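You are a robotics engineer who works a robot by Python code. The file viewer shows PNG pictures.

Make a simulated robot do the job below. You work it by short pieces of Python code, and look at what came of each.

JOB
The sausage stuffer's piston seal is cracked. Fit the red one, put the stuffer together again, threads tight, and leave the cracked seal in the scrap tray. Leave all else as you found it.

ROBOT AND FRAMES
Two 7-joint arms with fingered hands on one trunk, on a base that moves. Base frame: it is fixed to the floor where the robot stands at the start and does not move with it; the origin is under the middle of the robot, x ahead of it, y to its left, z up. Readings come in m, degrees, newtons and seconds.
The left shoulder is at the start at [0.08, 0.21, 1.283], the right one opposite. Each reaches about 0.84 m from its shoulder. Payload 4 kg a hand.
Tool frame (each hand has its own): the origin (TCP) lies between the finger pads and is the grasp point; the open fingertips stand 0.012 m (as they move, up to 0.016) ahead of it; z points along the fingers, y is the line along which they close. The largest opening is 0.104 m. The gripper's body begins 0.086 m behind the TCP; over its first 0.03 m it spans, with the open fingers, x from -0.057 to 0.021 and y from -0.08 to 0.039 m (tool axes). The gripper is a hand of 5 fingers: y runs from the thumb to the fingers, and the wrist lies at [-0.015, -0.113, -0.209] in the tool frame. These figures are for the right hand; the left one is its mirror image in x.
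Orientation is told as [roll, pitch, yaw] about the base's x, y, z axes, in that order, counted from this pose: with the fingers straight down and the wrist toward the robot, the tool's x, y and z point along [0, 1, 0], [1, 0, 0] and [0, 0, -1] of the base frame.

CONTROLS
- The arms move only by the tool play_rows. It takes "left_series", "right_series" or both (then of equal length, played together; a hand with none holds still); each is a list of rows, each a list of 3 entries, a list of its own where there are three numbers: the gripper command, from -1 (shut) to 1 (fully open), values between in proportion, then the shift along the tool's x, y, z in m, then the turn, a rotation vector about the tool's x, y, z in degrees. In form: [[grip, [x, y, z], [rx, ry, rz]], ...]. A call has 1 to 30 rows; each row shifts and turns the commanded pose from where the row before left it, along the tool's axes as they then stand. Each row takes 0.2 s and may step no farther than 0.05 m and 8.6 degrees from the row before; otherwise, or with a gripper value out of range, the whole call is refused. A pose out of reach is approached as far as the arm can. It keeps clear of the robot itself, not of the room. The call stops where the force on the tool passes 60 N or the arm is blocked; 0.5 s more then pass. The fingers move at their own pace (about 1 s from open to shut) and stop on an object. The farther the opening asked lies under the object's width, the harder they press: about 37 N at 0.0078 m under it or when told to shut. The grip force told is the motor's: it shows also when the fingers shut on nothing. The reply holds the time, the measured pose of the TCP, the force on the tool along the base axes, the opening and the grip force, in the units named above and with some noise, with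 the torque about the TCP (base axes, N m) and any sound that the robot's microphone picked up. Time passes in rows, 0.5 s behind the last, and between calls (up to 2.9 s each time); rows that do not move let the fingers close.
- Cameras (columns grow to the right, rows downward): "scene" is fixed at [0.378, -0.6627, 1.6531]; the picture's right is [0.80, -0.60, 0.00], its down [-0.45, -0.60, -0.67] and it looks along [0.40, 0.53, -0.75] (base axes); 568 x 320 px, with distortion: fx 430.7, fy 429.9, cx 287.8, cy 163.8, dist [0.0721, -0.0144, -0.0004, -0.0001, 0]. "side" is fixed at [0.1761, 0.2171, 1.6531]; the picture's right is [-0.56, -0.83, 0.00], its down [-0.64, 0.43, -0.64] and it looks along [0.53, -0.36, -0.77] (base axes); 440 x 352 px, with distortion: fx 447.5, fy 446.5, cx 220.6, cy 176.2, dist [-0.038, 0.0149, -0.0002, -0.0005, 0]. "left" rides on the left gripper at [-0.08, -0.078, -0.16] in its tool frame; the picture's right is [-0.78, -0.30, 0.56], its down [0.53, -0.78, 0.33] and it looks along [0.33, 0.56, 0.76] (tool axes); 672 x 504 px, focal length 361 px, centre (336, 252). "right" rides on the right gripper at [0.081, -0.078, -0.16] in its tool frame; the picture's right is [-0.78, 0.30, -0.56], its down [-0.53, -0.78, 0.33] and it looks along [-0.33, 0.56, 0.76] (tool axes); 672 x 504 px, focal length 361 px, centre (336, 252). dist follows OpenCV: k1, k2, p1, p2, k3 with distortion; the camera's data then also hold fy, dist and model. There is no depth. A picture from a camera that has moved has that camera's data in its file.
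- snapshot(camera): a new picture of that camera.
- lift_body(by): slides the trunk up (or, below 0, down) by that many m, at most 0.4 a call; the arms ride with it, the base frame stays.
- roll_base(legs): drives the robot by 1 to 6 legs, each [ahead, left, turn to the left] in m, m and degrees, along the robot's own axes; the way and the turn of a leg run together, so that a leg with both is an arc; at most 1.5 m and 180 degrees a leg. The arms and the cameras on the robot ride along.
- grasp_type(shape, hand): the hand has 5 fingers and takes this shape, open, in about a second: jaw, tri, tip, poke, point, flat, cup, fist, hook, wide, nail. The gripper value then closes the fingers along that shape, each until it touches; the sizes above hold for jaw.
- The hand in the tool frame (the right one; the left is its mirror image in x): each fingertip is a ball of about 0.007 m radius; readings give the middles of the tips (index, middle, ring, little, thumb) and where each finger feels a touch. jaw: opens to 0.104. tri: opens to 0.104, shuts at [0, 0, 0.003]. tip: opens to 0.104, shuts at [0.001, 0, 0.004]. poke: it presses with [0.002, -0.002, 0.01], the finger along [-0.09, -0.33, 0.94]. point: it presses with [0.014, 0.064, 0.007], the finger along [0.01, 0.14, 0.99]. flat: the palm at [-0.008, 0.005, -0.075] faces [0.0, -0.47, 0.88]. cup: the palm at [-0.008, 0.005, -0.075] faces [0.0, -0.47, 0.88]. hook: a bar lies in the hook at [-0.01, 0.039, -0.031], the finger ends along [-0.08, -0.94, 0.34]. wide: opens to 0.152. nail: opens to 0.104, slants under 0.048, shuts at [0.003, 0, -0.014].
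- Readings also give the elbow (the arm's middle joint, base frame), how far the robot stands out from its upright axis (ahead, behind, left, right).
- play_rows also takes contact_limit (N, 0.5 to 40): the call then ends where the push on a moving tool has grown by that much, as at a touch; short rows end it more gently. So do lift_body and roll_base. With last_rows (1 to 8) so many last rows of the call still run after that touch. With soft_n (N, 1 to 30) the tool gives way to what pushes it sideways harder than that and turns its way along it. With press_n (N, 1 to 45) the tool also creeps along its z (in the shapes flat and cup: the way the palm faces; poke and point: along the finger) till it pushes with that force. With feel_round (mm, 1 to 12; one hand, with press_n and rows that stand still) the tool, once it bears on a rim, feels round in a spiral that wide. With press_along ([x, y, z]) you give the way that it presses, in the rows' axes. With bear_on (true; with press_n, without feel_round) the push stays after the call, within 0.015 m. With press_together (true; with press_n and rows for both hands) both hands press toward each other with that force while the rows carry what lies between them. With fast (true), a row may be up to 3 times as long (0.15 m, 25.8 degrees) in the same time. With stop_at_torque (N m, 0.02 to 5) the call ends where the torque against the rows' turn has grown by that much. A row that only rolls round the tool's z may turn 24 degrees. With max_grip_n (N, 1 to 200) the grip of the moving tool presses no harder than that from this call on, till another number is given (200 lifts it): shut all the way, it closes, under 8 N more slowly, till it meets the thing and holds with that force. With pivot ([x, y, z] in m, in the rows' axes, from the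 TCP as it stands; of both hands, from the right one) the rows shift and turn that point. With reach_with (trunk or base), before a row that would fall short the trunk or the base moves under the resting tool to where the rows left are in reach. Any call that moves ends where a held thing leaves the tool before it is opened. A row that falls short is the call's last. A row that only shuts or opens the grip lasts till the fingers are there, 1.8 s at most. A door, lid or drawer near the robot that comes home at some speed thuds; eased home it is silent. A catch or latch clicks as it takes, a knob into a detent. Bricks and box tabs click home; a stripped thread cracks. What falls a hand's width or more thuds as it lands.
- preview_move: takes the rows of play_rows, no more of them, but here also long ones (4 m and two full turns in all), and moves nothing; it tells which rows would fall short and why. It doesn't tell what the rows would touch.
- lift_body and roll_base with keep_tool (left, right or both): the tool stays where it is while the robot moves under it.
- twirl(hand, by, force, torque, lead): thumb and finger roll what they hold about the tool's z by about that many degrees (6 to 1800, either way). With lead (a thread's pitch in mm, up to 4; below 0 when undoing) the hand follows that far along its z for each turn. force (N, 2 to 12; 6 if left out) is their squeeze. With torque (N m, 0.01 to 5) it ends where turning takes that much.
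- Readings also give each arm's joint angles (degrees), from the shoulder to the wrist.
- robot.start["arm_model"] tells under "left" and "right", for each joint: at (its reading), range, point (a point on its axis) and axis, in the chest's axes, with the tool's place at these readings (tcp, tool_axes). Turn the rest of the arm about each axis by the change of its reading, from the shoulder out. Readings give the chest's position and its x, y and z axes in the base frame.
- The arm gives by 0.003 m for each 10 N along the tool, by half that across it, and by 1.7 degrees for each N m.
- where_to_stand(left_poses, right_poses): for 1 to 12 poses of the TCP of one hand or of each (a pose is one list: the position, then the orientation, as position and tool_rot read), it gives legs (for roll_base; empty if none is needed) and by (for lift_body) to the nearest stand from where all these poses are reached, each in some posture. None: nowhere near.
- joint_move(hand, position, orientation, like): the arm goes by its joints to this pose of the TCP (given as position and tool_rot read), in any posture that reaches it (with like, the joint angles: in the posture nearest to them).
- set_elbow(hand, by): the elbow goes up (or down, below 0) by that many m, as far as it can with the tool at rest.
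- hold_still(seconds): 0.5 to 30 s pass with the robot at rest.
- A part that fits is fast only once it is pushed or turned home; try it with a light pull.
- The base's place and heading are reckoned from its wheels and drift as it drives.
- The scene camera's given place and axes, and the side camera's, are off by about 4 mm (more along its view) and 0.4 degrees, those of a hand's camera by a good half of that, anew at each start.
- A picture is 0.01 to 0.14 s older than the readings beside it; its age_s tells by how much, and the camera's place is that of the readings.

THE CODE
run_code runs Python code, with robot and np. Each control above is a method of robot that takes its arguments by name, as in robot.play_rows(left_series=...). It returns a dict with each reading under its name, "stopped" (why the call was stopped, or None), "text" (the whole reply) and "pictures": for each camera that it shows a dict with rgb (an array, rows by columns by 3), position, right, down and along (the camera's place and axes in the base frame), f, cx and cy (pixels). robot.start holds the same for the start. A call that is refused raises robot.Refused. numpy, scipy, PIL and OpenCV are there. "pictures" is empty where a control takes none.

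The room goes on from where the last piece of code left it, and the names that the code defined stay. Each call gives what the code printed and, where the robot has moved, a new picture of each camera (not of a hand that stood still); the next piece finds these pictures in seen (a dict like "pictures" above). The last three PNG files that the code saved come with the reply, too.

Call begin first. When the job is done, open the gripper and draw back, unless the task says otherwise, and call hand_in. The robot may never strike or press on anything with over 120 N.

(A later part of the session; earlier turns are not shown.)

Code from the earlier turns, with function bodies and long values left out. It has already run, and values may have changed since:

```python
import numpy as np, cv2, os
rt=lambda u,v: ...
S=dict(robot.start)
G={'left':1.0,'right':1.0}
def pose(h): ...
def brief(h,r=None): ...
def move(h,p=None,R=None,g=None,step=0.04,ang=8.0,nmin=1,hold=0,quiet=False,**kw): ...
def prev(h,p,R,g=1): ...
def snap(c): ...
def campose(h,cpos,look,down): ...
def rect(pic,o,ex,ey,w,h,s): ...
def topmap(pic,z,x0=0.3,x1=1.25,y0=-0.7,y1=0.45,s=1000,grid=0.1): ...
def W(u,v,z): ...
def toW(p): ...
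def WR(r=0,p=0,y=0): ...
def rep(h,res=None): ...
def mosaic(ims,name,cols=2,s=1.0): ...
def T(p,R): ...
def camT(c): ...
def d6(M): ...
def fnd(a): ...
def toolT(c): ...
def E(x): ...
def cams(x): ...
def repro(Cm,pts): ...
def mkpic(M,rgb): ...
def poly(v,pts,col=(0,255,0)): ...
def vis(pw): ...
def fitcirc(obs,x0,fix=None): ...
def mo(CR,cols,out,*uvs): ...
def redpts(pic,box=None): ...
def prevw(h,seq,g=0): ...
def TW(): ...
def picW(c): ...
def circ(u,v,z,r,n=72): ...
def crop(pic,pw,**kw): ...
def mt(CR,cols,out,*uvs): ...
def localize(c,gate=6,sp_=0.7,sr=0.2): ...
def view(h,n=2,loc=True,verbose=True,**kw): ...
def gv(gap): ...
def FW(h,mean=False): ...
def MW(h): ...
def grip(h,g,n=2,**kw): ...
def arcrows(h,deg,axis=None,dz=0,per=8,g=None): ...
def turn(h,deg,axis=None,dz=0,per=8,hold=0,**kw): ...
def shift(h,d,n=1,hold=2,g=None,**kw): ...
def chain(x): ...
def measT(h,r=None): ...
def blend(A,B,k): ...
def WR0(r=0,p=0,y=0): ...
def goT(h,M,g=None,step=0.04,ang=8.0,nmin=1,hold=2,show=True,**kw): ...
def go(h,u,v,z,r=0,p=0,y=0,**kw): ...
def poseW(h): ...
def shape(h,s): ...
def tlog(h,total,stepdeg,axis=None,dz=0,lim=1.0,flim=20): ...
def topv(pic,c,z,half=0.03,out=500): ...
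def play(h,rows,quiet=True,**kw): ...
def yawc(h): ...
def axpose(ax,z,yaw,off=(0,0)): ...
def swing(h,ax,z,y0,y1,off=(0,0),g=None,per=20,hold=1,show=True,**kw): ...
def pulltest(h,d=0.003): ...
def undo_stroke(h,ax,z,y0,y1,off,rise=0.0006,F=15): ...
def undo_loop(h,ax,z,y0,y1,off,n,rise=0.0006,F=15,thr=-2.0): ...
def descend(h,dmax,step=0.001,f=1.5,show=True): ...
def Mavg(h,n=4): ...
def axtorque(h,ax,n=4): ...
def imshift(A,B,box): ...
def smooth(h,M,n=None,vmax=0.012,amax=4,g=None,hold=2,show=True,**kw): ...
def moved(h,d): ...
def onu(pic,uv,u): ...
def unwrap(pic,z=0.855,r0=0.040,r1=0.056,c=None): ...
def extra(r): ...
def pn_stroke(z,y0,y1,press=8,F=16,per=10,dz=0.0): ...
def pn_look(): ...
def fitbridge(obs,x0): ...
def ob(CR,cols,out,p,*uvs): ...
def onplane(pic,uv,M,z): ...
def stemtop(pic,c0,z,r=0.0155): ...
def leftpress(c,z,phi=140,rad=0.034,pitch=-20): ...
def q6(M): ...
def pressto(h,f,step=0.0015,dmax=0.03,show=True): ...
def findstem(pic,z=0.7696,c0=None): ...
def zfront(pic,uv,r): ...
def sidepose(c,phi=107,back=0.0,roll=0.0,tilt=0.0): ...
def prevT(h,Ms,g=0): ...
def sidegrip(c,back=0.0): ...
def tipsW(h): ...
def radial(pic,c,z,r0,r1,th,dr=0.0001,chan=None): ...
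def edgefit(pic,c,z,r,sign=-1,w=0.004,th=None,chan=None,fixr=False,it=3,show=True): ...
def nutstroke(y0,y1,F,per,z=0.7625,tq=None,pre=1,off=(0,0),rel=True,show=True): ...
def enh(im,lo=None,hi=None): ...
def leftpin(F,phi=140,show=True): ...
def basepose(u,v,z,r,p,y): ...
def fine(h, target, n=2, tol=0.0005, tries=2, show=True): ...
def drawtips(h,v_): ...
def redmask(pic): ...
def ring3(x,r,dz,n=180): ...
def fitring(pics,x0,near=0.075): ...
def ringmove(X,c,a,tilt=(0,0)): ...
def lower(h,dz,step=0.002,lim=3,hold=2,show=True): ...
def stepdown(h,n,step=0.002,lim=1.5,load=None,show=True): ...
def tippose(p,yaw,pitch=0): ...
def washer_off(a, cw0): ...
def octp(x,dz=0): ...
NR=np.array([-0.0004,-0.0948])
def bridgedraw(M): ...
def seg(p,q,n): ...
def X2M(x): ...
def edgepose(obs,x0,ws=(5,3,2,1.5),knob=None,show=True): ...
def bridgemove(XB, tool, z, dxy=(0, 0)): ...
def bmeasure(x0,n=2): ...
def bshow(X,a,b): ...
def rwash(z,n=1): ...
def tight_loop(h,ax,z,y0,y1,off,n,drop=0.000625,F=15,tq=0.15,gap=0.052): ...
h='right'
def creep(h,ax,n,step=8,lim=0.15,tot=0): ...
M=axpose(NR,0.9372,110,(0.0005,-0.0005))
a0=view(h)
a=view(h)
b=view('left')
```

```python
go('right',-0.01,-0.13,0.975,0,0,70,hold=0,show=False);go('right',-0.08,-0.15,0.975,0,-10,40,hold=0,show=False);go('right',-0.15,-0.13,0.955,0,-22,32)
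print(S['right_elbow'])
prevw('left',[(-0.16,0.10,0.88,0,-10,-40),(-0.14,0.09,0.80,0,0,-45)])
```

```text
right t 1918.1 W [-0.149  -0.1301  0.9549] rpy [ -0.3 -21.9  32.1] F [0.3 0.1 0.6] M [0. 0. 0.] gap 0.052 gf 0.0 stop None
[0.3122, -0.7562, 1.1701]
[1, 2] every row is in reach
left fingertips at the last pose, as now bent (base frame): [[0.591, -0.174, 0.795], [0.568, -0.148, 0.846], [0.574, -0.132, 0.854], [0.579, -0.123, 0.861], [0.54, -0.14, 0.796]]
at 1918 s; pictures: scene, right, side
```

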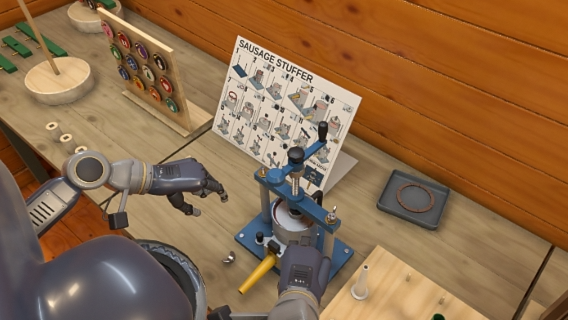

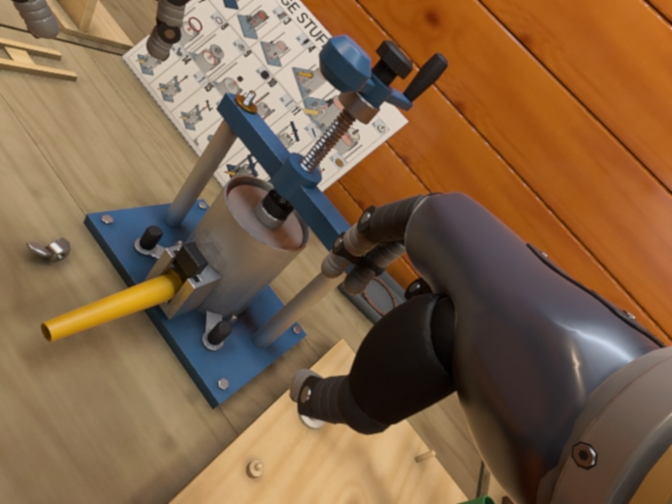

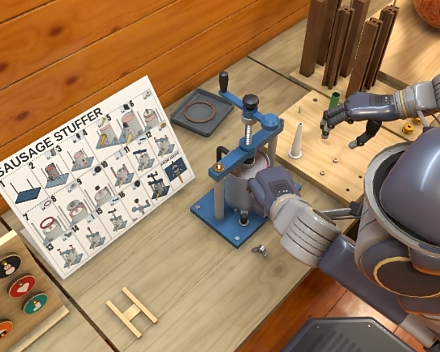

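```python
go('left',-0.16,0.10,0.88,0,-10,-40,hold=0,show=False);go('left',-0.14,0.095,0.79,0,0,-45)
a=view('left',n=3);b=view('right',n=3);LA=a;LB=b
N0=(-0.128,0.085)
mosaic([topv(a,N0,0.729,half=0.035,out=500),crop(a,(*N0,0.729),half=0.035,out=500),topv(b,N0,0.729,half=0.035,out=500),crop(b,(*N0,0.729),half=0.035,out=500)],'a.png',2)
```

```text
left t 1920.5 W [-0.1388  0.0961  0.7898] rpy [  0.    0.2 -45.1] F [0.4 0.1 0.6] M [ 0.02  0.01 -0.03] gap 0.0455 gf 0.1 stop None
  loc left n 12 tool W [-0.1389  0.0956  0.79  ] rpy [ -0.11   0.03 -45.14] corr mm [-0.1 -0.   0. ]
  loc right n 108 tool W [-0.149  -0.1305  0.9549] rpy [ -0.29 -21.86  32.09] corr mm [-0.4  0.1  0. ]
at 1920 s; pictures: scene, left, side, a.png
```

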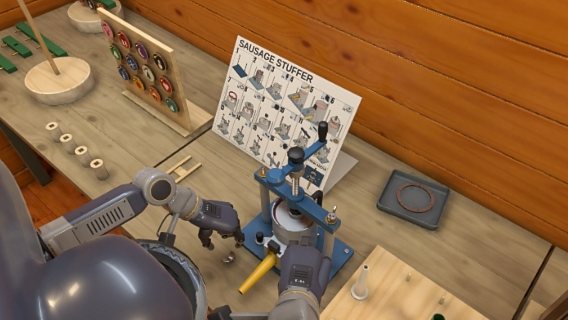

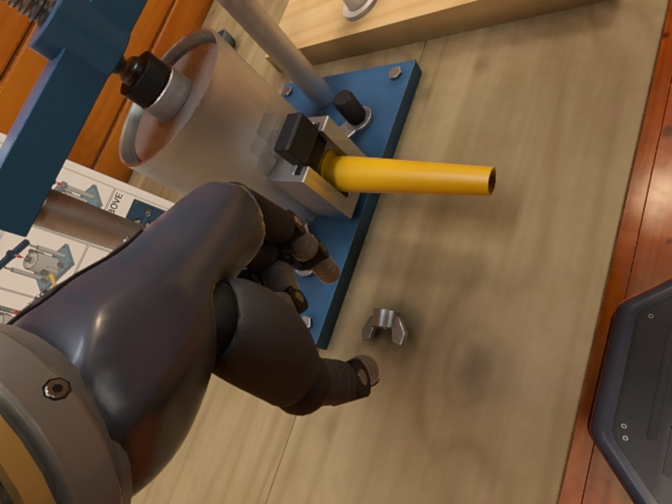

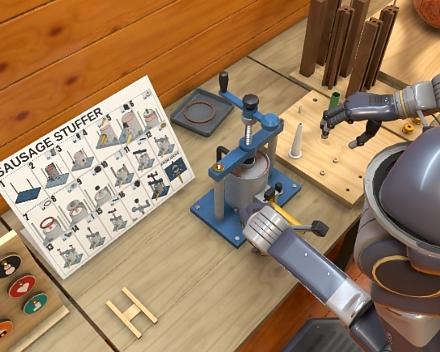

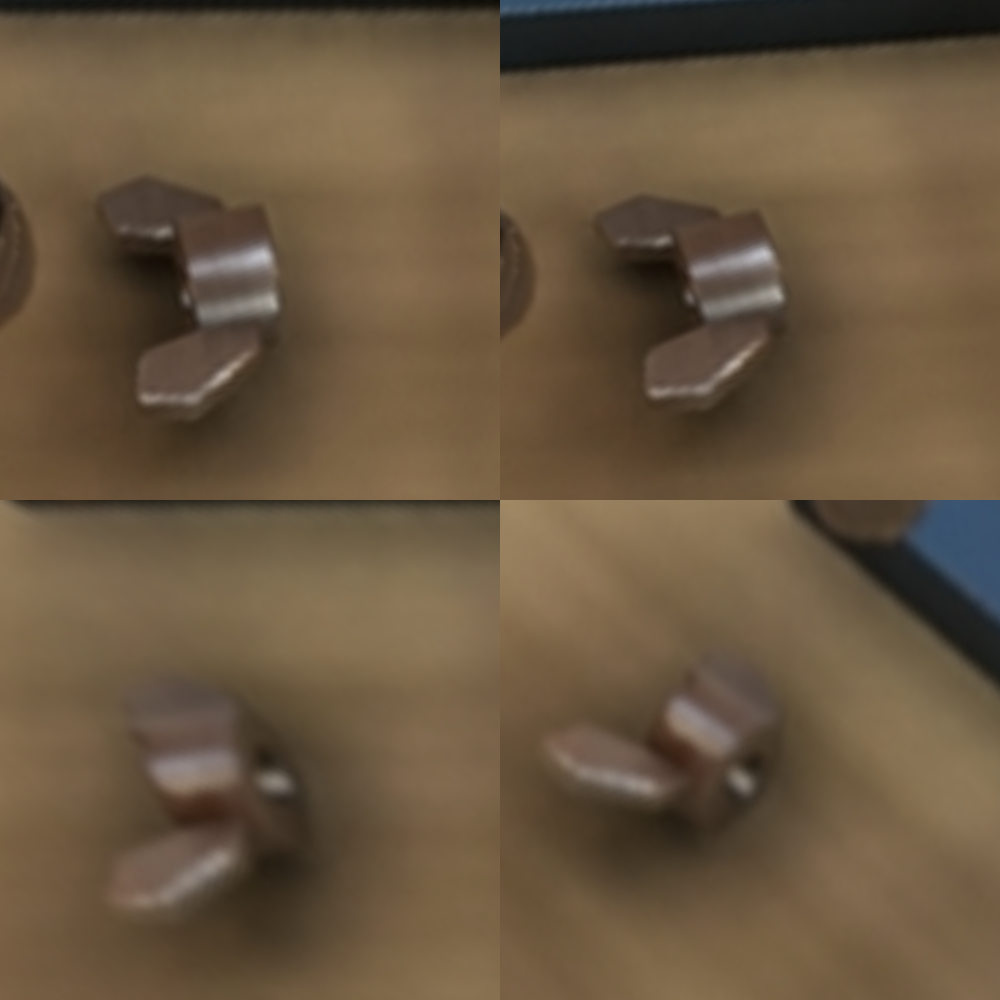

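```python
def nutpts(c,az,tilt=0,roll=0,R=0.0082,H=0.012):
    # c: centre of the bottom face; axis azimuth az, raised by tilt
    e=np.array([np.cos(np.radians(az))*np.cos(np.radians(tilt)),np.sin(np.radians(az))*np.cos(np.radians(tilt)),np.sin(np.radians(tilt))])
    s=np.array([-np.sin(np.radians(az)),np.cos(np.radians(az)),0]);k=np.cross(e,s)
    w=s*np.cos(np.radians(roll))+k*np.sin(np.radians(roll))
    c=np.array(c);t=np.linspace(0,2*np.pi,40)[:,None]
    P=[c+R*(np.cos(t)*s+np.sin(t)*k),c+H*e+R*(np.cos(t)*s+np.sin(t)*k)]
    poly=np.array([(0.008,0.002),(0.019,0.0125),(0.0195,0.017),(0.0175,0.0215),(0.012,0.020),(0.008,0.012)])
    for sg in (1,-1):
        q=[]
        for i in range(len(poly)-1):
            for f in np.linspace(0,1,6): 
                x=poly[i]*(1-f)+poly[i+1]*f;q.append(c+sg*w*x[0]+e*x[1])
        P.append(np.array(q))
    return P
P=nutpts((-0.1297,0.0815,0.7290),100,0,22)
mosaic([crop(LA,(*N0,0.729),half=0.03,out=600,draw=P),crop(LB,(*N0,0.729),half=0.03,out=600,draw=P)],'a.png',2)
```

```text
at 1920 s; pictures: a.png
```

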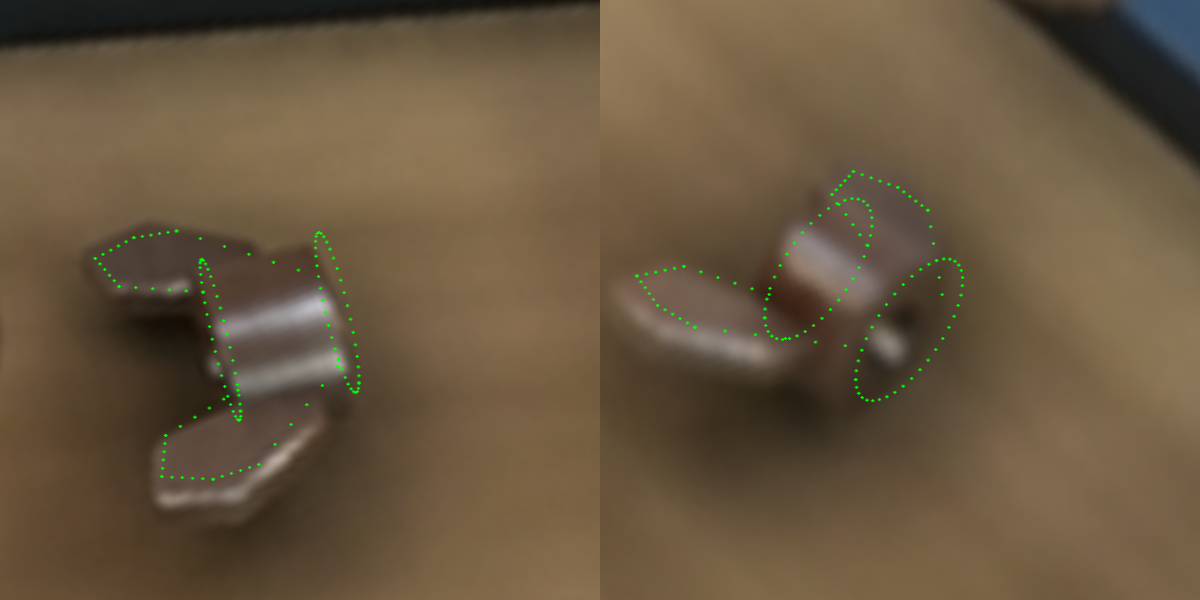

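```python
NC=(-0.1313,0.0822,0.7285)
shape('left','tri')
play('left',[[gv(0.06),[0,0,0],[0,0,0]]]*2)
print(S['left_fingertips'])
prevw('left',[(-0.135,0.12,0.79,0,0,-80),(-0.135,0.12,0.745,0,0,-80),(-0.132,0.098,0.745,0,0,-80)])
P=nutpts(NC,100,0,22)
mosaic([crop(LA,(*N0,0.729),half=0.03,out=600,draw=P),crop(LB,(*N0,0.729),half=0.03,out=600,draw=P)],'a.png',2)
```

```text
[[-0.0089, 0.037, 0.0039], [0.0088, 0.0363, 0.0044], [0.0253, -0.0074, -0.0557], [0.0363, -0.0082, -0.0618], [-0.0003, -0.037, 0.003]]
[1, 2, 3] every row is in reach
left fingertips at the last pose, as now bent (base frame): [[0.578, -0.187, 0.741], [0.594, -0.181, 0.741], [0.592, -0.134, 0.801], [0.602, -0.129, 0.807], [0.558, -0.115, 0.742]]
at 1923 s; pictures: scene, left, side, a.png
```

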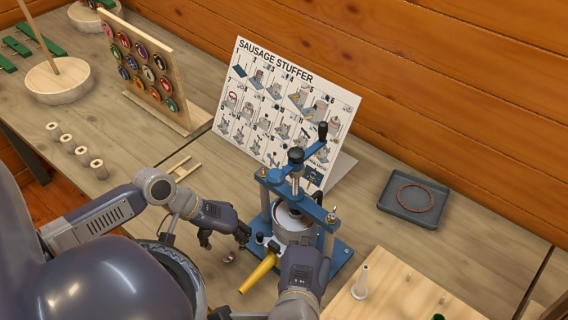

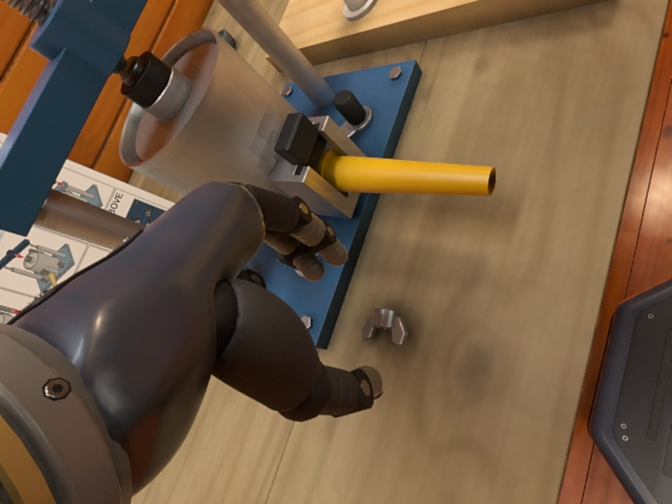

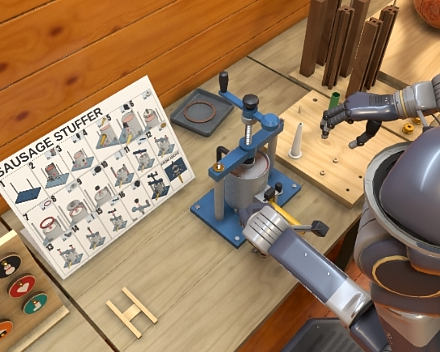

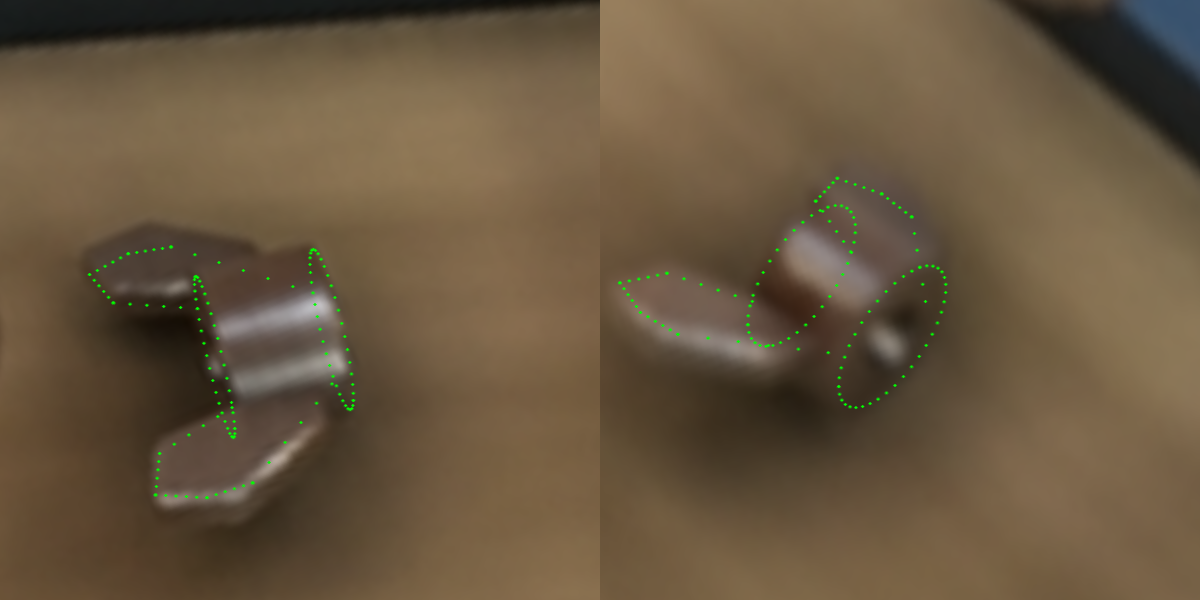

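```python
h='left';NC=np.array((-0.1309,0.0822,0.7288))
play(h,[[gv(0.024),[0,0,0],[0,0,0]]]*2)
ft=np.array(S['left_fingertips']);print(ft)
mid=(ft[0]+ft[1])/2
e=np.array([np.cos(np.radians(100)),np.sin(np.radians(100)),0])
Rl=WR0(0,0,-80)
B0=NC+0.0035*e+[0,0,0.0138]
tcp=B0-Rl@mid;print('tcp',tcp)
go(h,tcp[0],tcp[1],0.78,0,0,-80,show=False)
go(h,tcp[0],tcp[1],tcp[2]+0.008,0,0,-80,step=0.01)
a=fine(h,tcp+[0,0,0.008])
a=view(h);b=view('right')
print(tipsW(h))
P=nutpts(NC,100,0,22)
mosaic([crop(a,NC+[0,0.005,0.005],half=0.03,out=600,draw=P),crop(b,NC+[0,0.005,0.005],half=0.03,out=600,draw=P)],'a.png',2)
```

```text
[[-0.0093  0.0188  0.0042]
 [ 0.009   0.0199  0.0046]
 [ 0.0254 -0.0071 -0.0552]
 [ 0.0359 -0.0087 -0.0616]
 [ 0.0004 -0.0194  0.0028]]
tcp [-0.1347  0.1047  0.747 ]
left t 1927.0 W [-0.1345  0.1045  0.7547] rpy [ -0.1  -0.1 -80. ] F [-0.3  0.1  0.1] M [-0.   -0.02  0.  ] gap 0.0249 gf 0.0 stop None
  fine err mm [-0.7  0.2  0.7] rpy [ -0.09   0.04 -79.9 ]
  fine err mm [0.6 0.2 0.4] rpy [ -0.16  -0.27 -79.91]
  fine err mm [-0.4  0.8 -0.2] rpy [ -0.1   -0.03 -80.  ]
  loc left n 7 tool W [-0.1343  0.1039  0.7552] rpy [ -0.1   -0.03 -80.  ] corr mm [0. 0. 0.]
  loc right n 108 tool W [-0.1488 -0.1304  0.9546] rpy [ -0.28 -21.86  32.09] corr mm [ 0.2 -0.1  0.2]
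[[-0.1404  0.0842  0.7509]
 [-0.1222  0.0863  0.7505]
 [-0.1107  0.1158  0.8103]
 [-0.1007  0.1192  0.8167]
 [-0.1375  0.1235  0.7523]]
at 1928 s; pictures: scene, left, side, a.png
```

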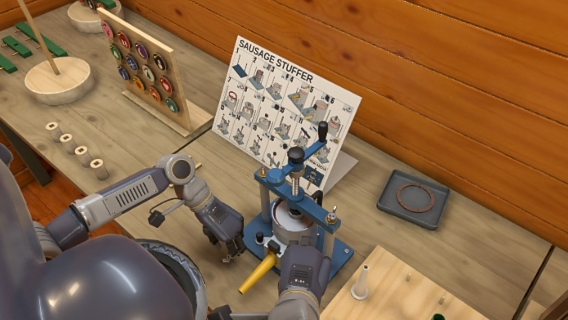

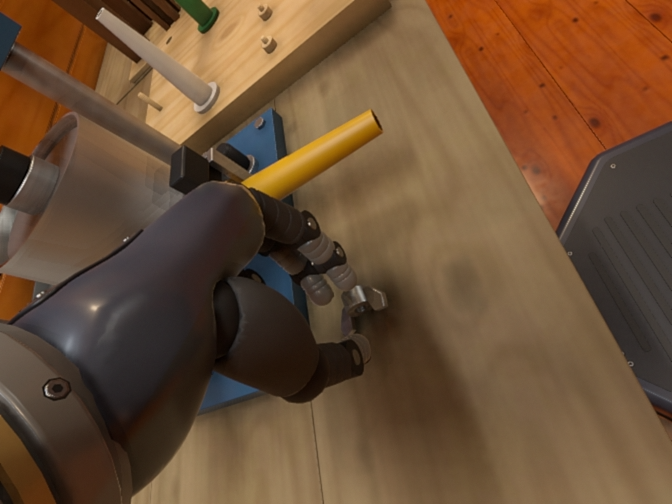

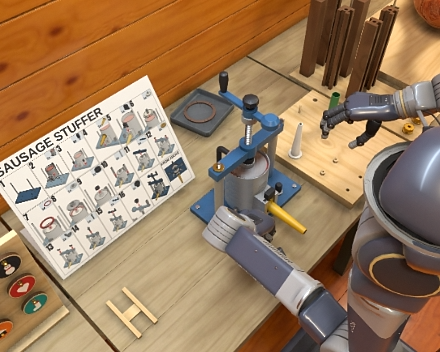

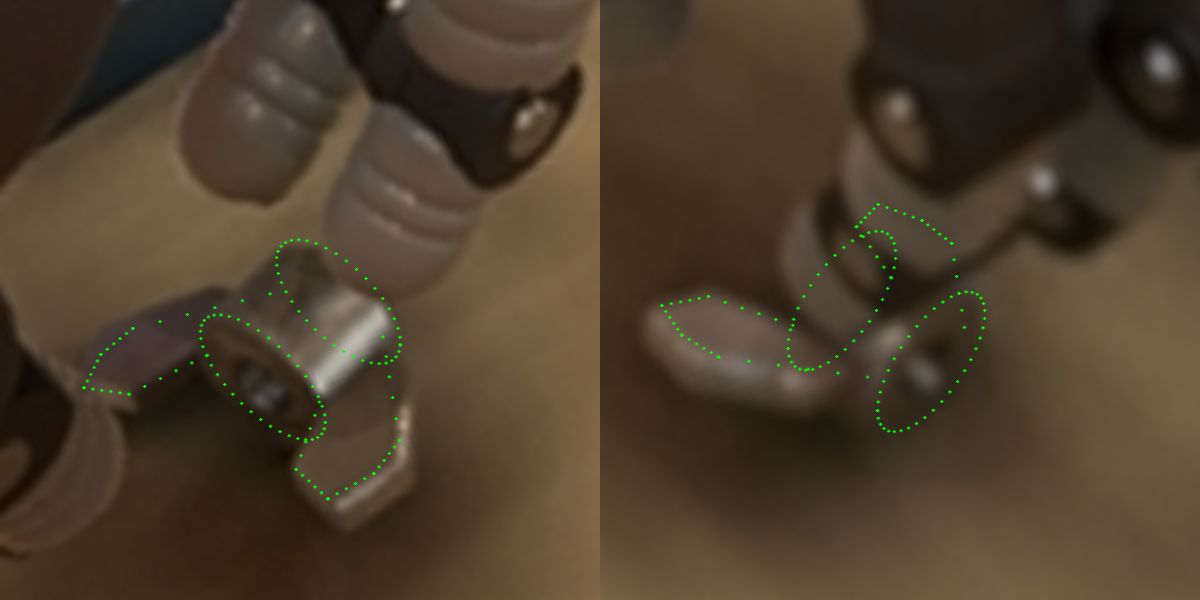

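```python
shift(h,[-0.0003,0.0006,-0.006],3,3)
descend(h,0.008,0.001,1.8)
print(tipsW(h),S.get('left_touch'))
a=view(h);b=view('right')
mosaic([crop(a,NC+[0,0.005,0.005],half=0.03,out=600,draw=P),crop(b,NC+[0,0.005,0.005],half=0.03,out=600,draw=P)],'a.png',2)
```

```text
left t 1929.3 W [-0.1345  0.1057  0.7508] rpy [ -0.   -0.1 -80. ] F [-0.4 -0.6  0.3] M [-0.01  0.    0.03] gap 0.0249 gf 0.1 stop None
  z cmd 0.7490 meas 0.7493 [ 0.1  0.2 -0. ]
  z cmd 0.7483 meas 0.7493 [ 0.2 -0.2  1. ]
  z cmd 0.7473 meas 0.7497 [-0.3 -0.7  3.7]
[[-0.1398  0.0855  0.7447]
 [-0.122   0.0862  0.7452]
 [-0.1106  0.116   0.8049]
 [-0.1005  0.1194  0.8113]
 [-0.1373  0.1234  0.7468]] [[-0.0053, 0.0205, 0.0124], None, None, None, None]
  loc left n 2 tool W [-0.1349  0.1045  0.7495] rpy [ -0.1   -0.39 -80.07] corr mm [-0.1 -0.1  0.2]
  loc right n 113 tool W [-0.1493 -0.1304  0.9549] rpy [ -0.3  -21.87  32.09] corr mm [ 0.1 -0.1  0.4]
at 1933 s; pictures: scene, left, side, a.png
```

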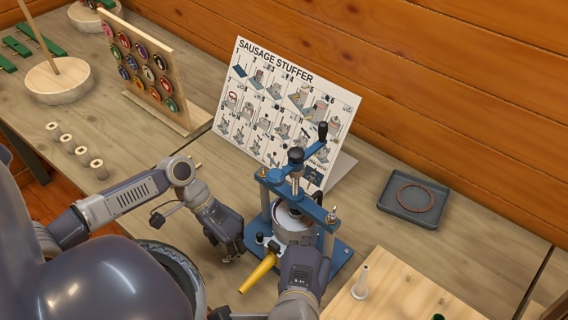

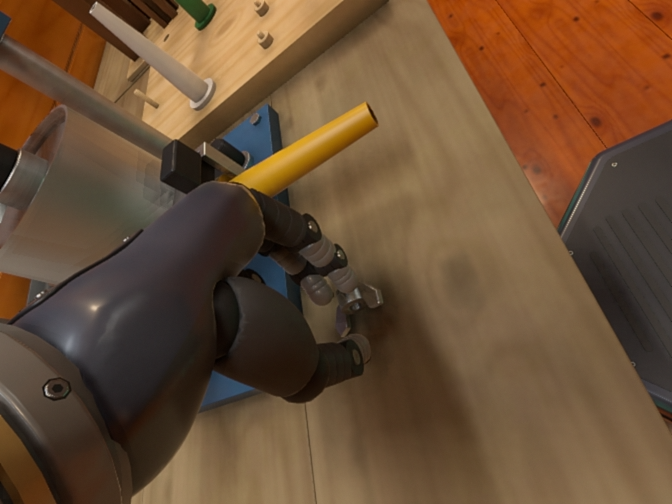

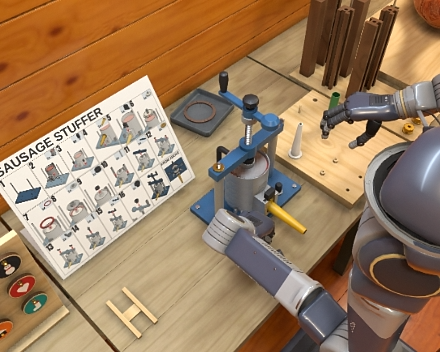

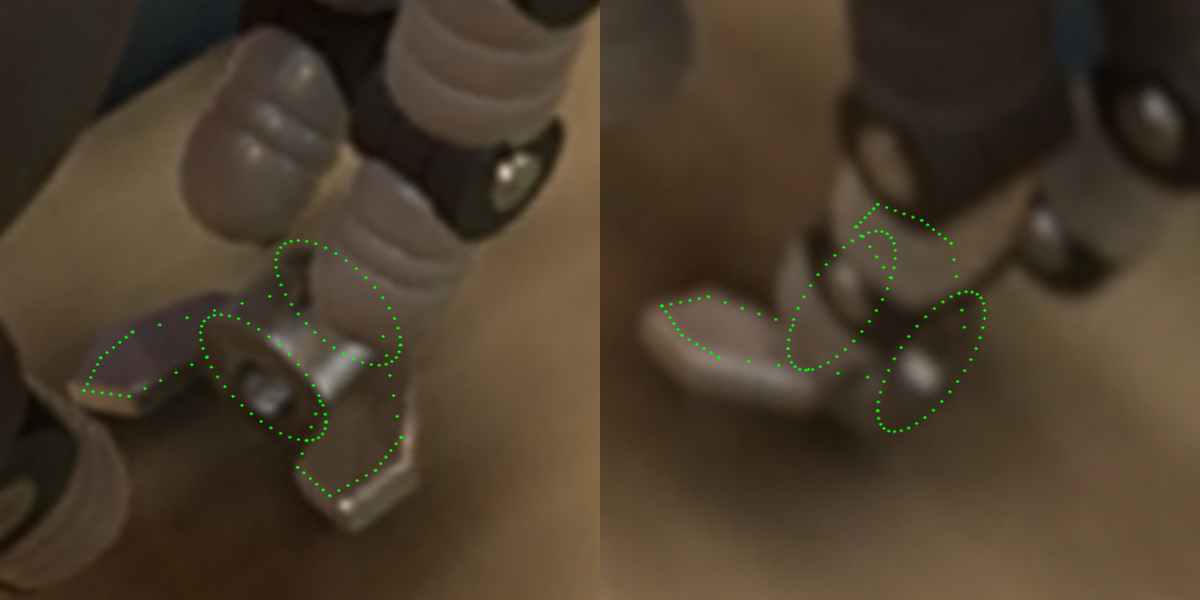

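```python
shift(h,[0,0,0.003],1,1)
shift(h,[-0.0015,-0.0008,0],1,3)
descend(h,0.006,0.001,2.5)
print(tipsW(h),S.get('left_touch'))
a=view(h);b=view('right')
mosaic([crop(a,NC+[0,0.005,0.005],half=0.03,out=600,draw=P),crop(b,NC+[0,0.005,0.005],half=0.03,out=600,draw=P)],'a.png',2)
```

```text
left t 1933.5 W [-0.1345  0.1057  0.7498] rpy [  0.   -0.1 -80.1] F [ 0.7 -1.   0.6] M [ 0.    0.01 -0.01] gap 0.0253 gf 0.0 stop None
left t 1934.3 W [-0.1353  0.1037  0.7494] rpy [  0.   -0.1 -80.1] F [ 0.1 -0.3  0.6] M [-0.   -0.02 -0.01] gap 0.0254 gf 0.1 stop None
  z cmd 0.7490 meas 0.7490 [ 0.   0.1 -0.2]
  z cmd 0.7479 meas 0.7477 [-0.1  0.   0.1]
  z cmd 0.7469 meas 0.7473 [ 0.1 -0.3  1.2]
  z cmd 0.7459 meas 0.7472 [-0.2  0.   3.1]
[[-0.1404  0.0833  0.7442]
 [-0.1224  0.0863  0.7428]
 [-0.1115  0.1151  0.8024]
 [-0.1014  0.1185  0.8088]
 [-0.1382  0.1227  0.7443]] [[-0.0048, 0.0201, 0.0119], [0.0043, 0.0163, 0.0117], None, None, None]
  loc left n 7 tool W [-0.1358  0.1034  0.7471] rpy [ -0.07  -0.28 -80.01] corr mm [0. 0. 0.]
  loc right n 109 tool W [-0.149  -0.1304  0.9547] rpy [ -0.31 -21.88  32.1 ] corr mm [ 0.2 -0.2  0.2]
at 1938 s; pictures: scene, side, a.png
```

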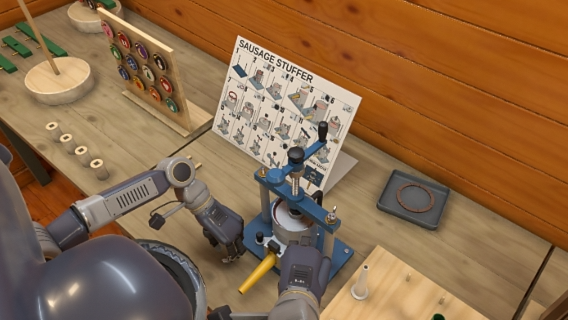

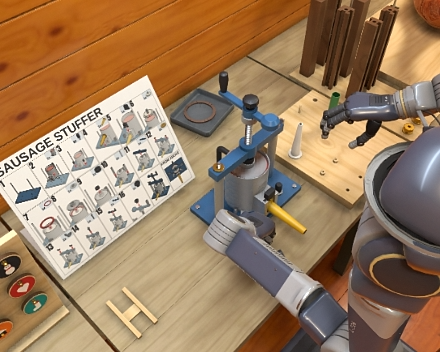

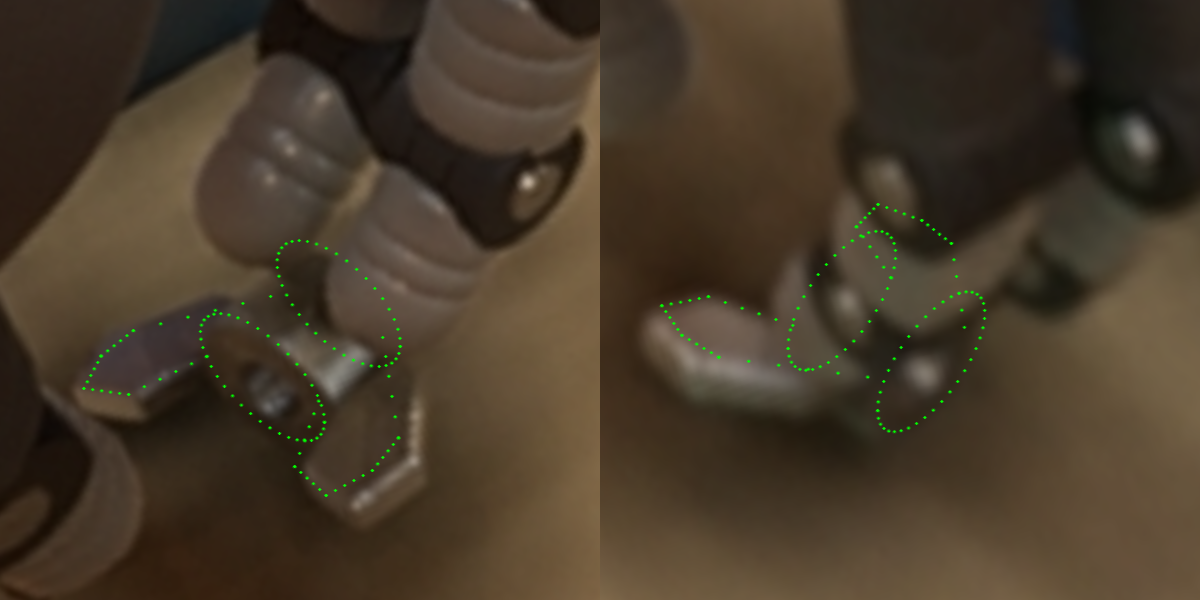

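```python
def dragstep(dx,dz):
    d=-e*dx+np.array([0,0,dz]);p,R=poseW(h)
    r=play(h,[[G[h],[float(x) for x in R.T@d/2],[0,0,0]]]*2+[[G[h],[0,0,0],[0,0,0]]]*3)
    print(measT(h)[:3,3].round(4),FW(h,True).round(1),r.get('left_touch'))
IM=[]
for i in range(3):
    dragstep(0.0025,0.0001)
    a=view(h,verbose=False);IM.append(crop(a,NC+[0,0.0,0.005],half=0.03,out=450,draw=P))
mosaic(IM,'a.png',3)
```

```text
[-0.1353  0.1013  0.7473] [0.2 0.4 2.9] [[-0.0054, 0.0215, 0.0129], [0.0048, 0.0174, 0.0108], None, None, None]
[-0.1342  0.0986  0.7467] [0.5 0.5 1. ] [[-0.0063, 0.0181, 0.0102], [0.0038, 0.0167, 0.0121], None, None, None]
[-0.135   0.0973  0.7457] [-0.   0.   0.1] None
at 1942 s; pictures: scene, left, side, a.png
```

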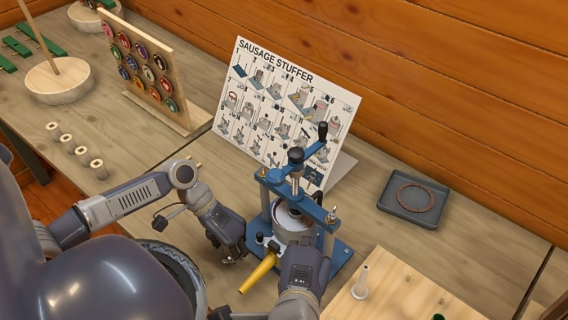

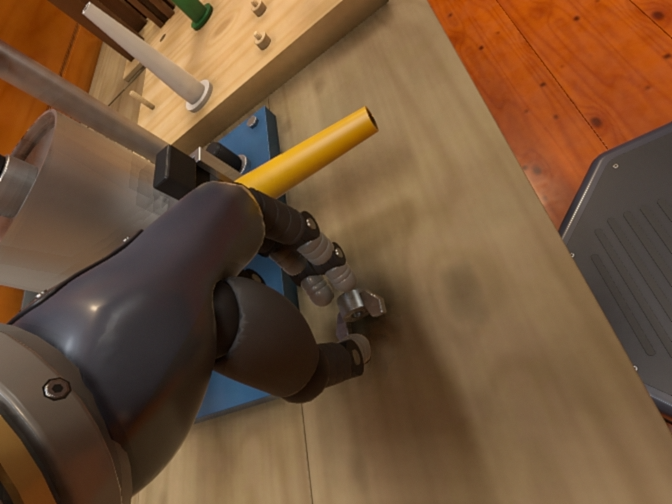

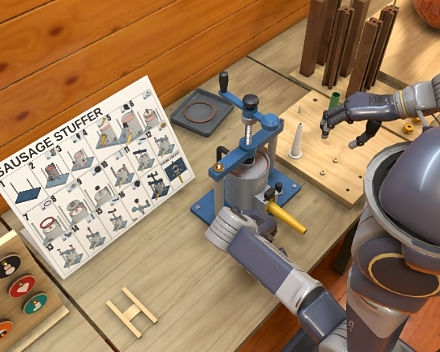

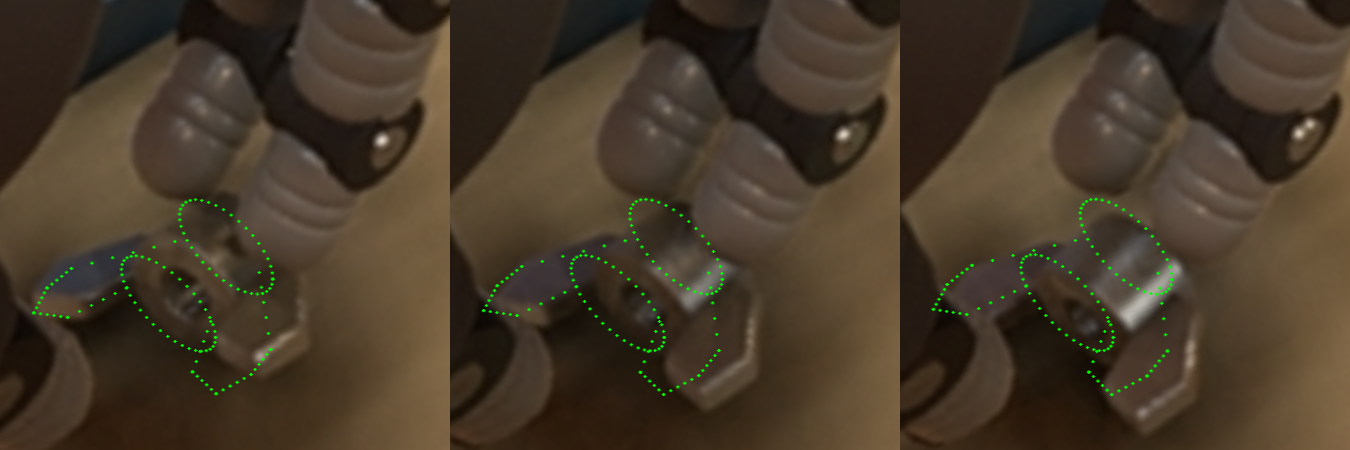

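```python
shift(h,[0,0,0.02],2,1)
go(h,-0.135,0.11,0.775,0,0,-60)
a=view(h,n=3);b=view('right',n=3);LA=a;LB=b
P=nutpts(NC+[-0.001,0,0],108,0,10)
mosaic([topv(a,NC[:2],0.729,half=0.03,out=600),crop(a,NC,half=0.03,out=600,draw=P),crop(b,NC,half=0.03,out=600,draw=P)],'a.png',3)
```

```text
left t 1943.1 W [-0.1356  0.0967  0.7659] rpy [  0.   -0.1 -80.1] F [0.  0.  0.1] M [0.02 0.01 0.03] gap 0.025 gf 0.1 stop None
left t 1944.1 W [-0.1355  0.1112  0.7757] rpy [  0.    0.1 -59.9] F [-0.5 -0.1 -0.1] M [-0.02  0.   -0.01] gap 0.025 gf 0.0 stop None
  loc left n 5 tool W [-0.1348  0.1103  0.7754] rpy [ -0.09   0.04 -59.98] corr mm [0.3 0.1 0.2]
  loc right n 113 tool W [-0.1491 -0.1305  0.9545] rpy [ -0.29 -21.88  32.08] corr mm [ 0.1 -0.2  0.1]
at 1944 s; pictures: scene, left, side, a.png
```

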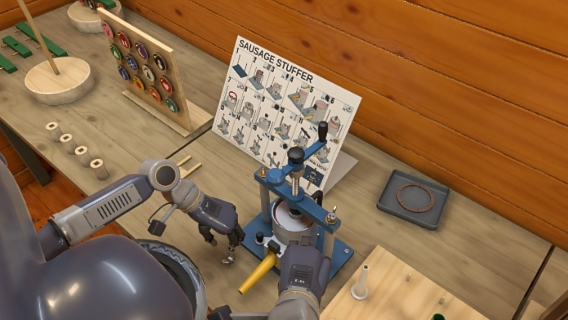

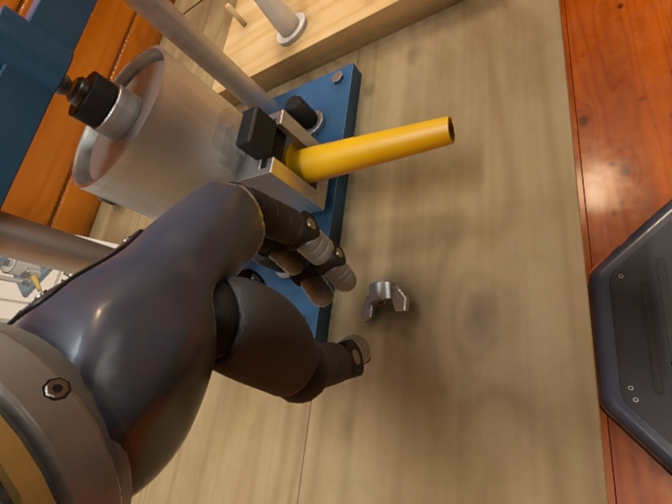

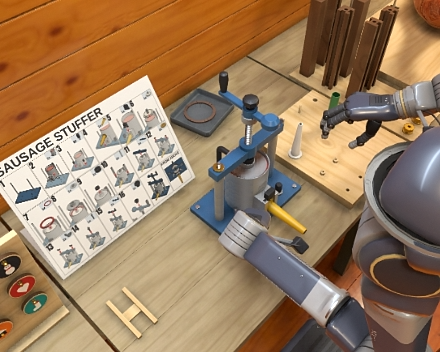

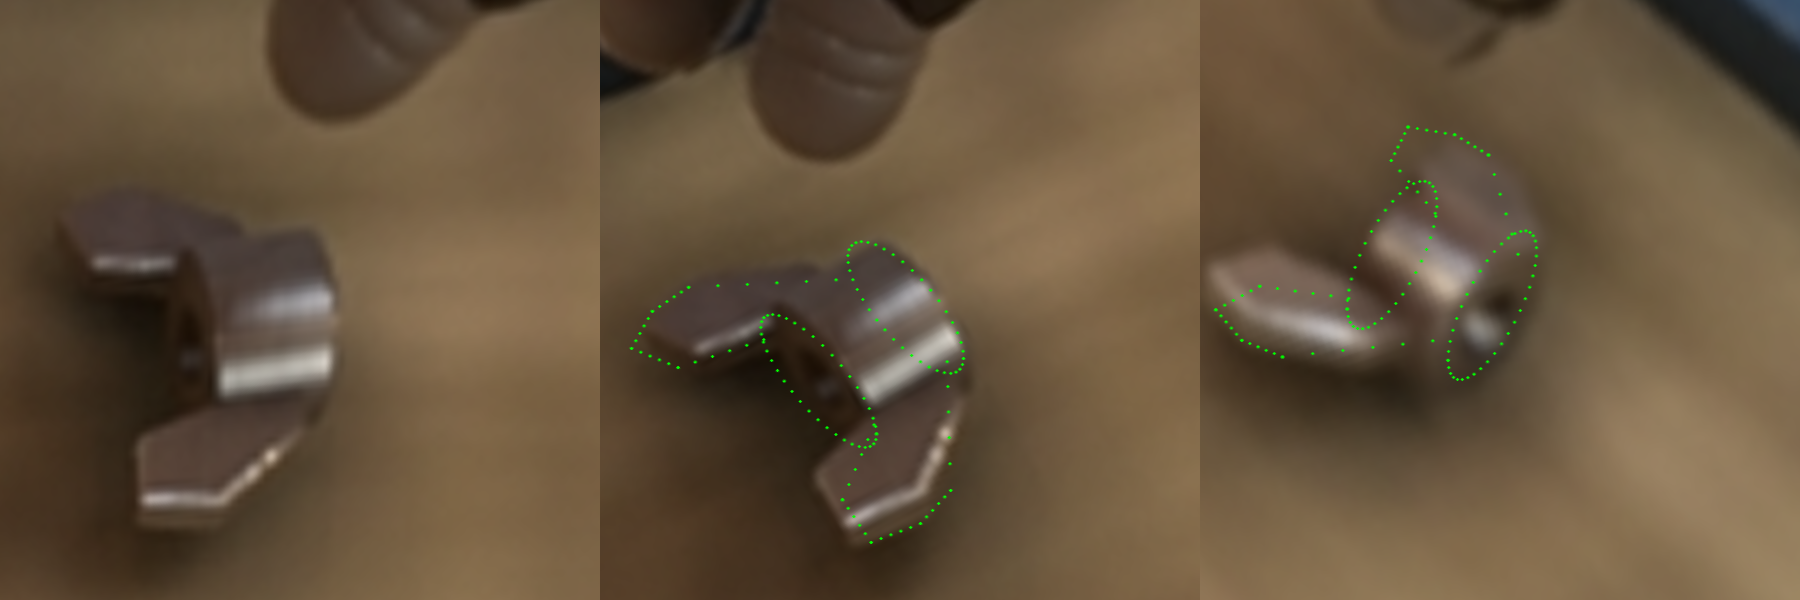

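```python
NC=np.array((-0.1325,0.0820,0.7288));az=103
e=np.array([np.cos(np.radians(az)),np.sin(np.radians(az)),0]);sv=np.array([-e[1],e[0],0])
Rl=WR0(0,0,az-180);mid=np.array([0,0.0185,0.0044])
B0=NC+0.007*e+0.0008*sv+[0,0,0.0142]
tcp=B0-Rl@mid;print(tcp)
go(h,tcp[0],tcp[1],0.765,0,0,az-180,show=False)
go(h,tcp[0],tcp[1],tcp[2]+0.004,0,0,az-180,step=0.01)
a=fine(h,tcp+[0,0,0.004])
descend(h,0.008,0.001,1.5)
print(tipsW(h)[:2],S.get('left_touch'))
a=view(h);b=view('right')
P=nutpts(NC,az,0,22)
mosaic([crop(a,NC+[0,0.005,0.005],half=0.03,out=600,draw=P),crop(b,NC+[0,0.005,0.005],half=0.03,out=600,draw=P)],'a.png',2)
```

```text
[-0.139   0.1067  0.7474]
left t 1946.4 W [-0.139   0.1055  0.7498] rpy [  0.2   0.1 -76.8] F [-0.6  0.2 -0.3] M [0.01 0.01 0.01] gap 0.025 gf 0.1 stop None
  fine err mm [0.1 0.3 1. ] rpy [  0.01   0.1  -76.64]
  fine err mm [-0.4  0.8 -0.2] rpy [ -0.03   0.17 -76.98]
  fine err mm [-0.1  0.4  0. ] rpy [  0.03  -0.   -76.75]
  z cmd 0.7505 meas 0.7505 [0.1 0.2 0.2]
  z cmd 0.7494 meas 0.7490 [0.  0.2 0. ]
  z cmd 0.7484 meas 0.7485 [-0.  -0.2  0.2]
  z cmd 0.7478 meas 0.7489 [0.1 0.  0. ]
  z cmd 0.7468 meas 0.7490 [0.1 0.2 3. ]
[[-0.1436  0.088   0.7442]
 [-0.126   0.0909  0.7454]] [[-0.005, 0.0202, 0.0115], None, None, None, None]
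  loc left n 2 tool W [-0.1384  0.107   0.7484] rpy [  0.04  -0.06 -76.75] corr mm [ 0.3  0.3 -0.2]
  loc right n 117 tool W [-0.1492 -0.1302  0.9548] rpy [ -0.3  -21.86  32.08] corr mm [ 0.1 -0.   0.4]
at 1952 s; pictures: scene, left, side, a.png
```

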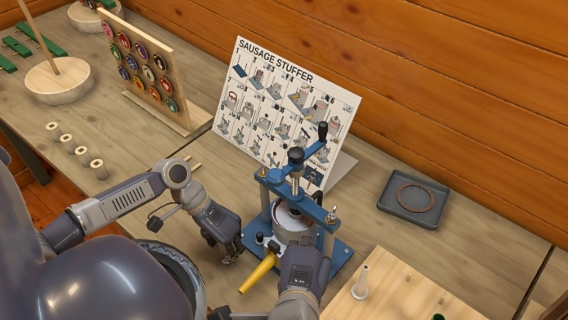

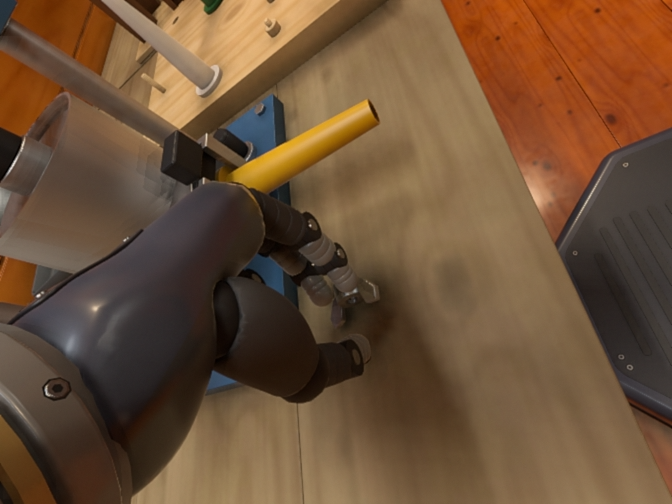

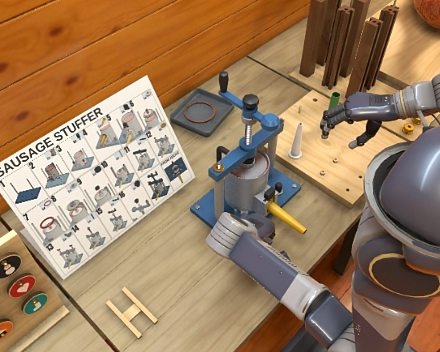

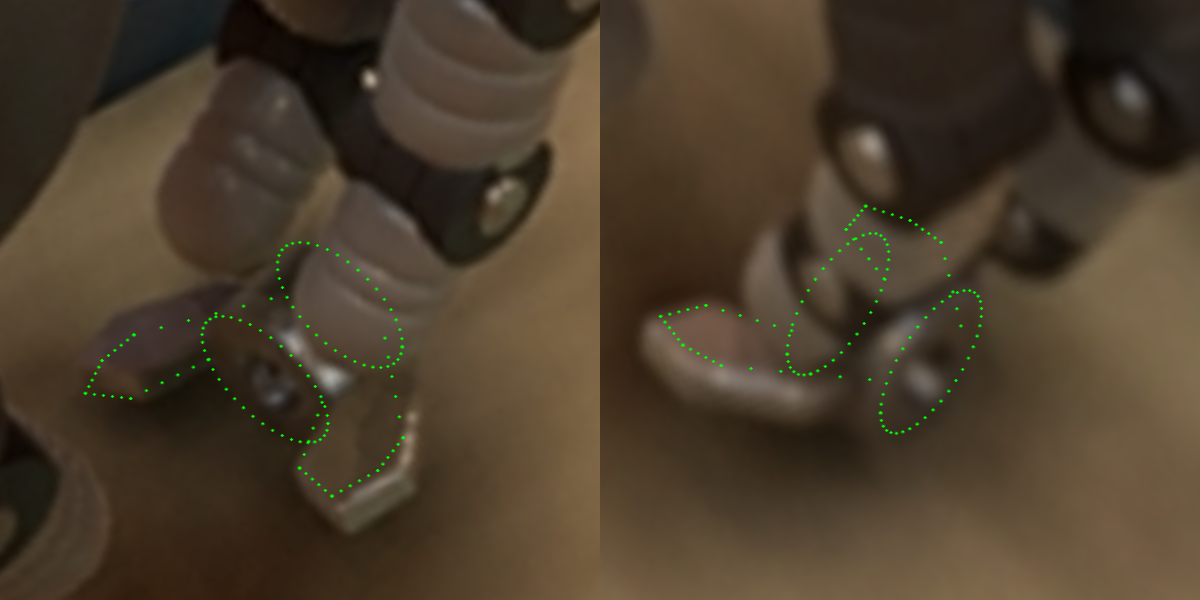

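```python
shift(h,[0,0,0.0025],1,1)
shift(h,0.0013*sv,1,2)
descend(h,0.006,0.001,2.0)
tt=S.get('left_touch');print(tt)
if tt[0] is not None and tt[1] is not None:
    p,R=poseW(h)
    path=[(0.006,0.0003),(0.007,0.0),(0.006,-0.0012),(0.005,-0.002),(0.003,-0.001)]
    rows=[[G[h],[float(x) for x in R.T@(-e*dx+np.array([0,0,dz]))],[0,0,0]] for dx,dz in path]
    r=play(h,rows+[[G[h],[0,0,0],[0,0,0]]]);rep(h,r)
a=view(h);b=view('right')
mosaic([crop(a,NC+[0,-0.005,0.005],half=0.03,out=600,draw=P),crop(b,NC+[0,-0.005,0.005],half=0.03,out=600,draw=P)],'a.png',2)
```

```text
left t 1952.8 W [-0.1395  0.1071  0.7492] rpy [  0.2   0.1 -76.8] F [ 0.7  0.4 -0.4] M [-0.   -0.01 -0.01] gap 0.0247 gf 0.1 stop None
left t 1953.5 W [-0.1402  0.1086  0.7494] rpy [  0.2   0.1 -76.8] F [-0.4 -0.7 -0.3] M [-0.02  0.   -0.03] gap 0.0241 gf 0.0 stop None
  z cmd 0.7484 meas 0.7489 [ 0.2  0.2 -0. ]
  z cmd 0.7476 meas 0.7481 [ 0.2 -0.5  0.6]
  z cmd 0.7466 meas 0.7468 [ 1.1 -0.2  2. ]
  z cmd 0.7456 meas 0.7468 [0.3 0.5 3.6]
[[-0.0053, 0.021, 0.0124], [0.0048, 0.0159, 0.0119], None, None, None]
left t 1959.3 W [-0.1344  0.0806  0.7411] rpy [  0.1   0.1 -76.8] F [ 0.2 -0.2  0.5] M [-0.01 -0.01 -0.01] gap 0.0258 gf 0.2 stop None
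  loc left n 7 tool W [-0.1345  0.0801  0.7415] rpy [  0.04   0.15 -76.93] corr mm [0. 0. 0.]
  loc right n 109 tool W [-0.1488 -0.1305  0.9547] rpy [ -0.3  -21.85  32.1 ] corr mm [ 0.1 -0.2  0.3]
at 1959 s; pictures: scene, left, side, a.png
```

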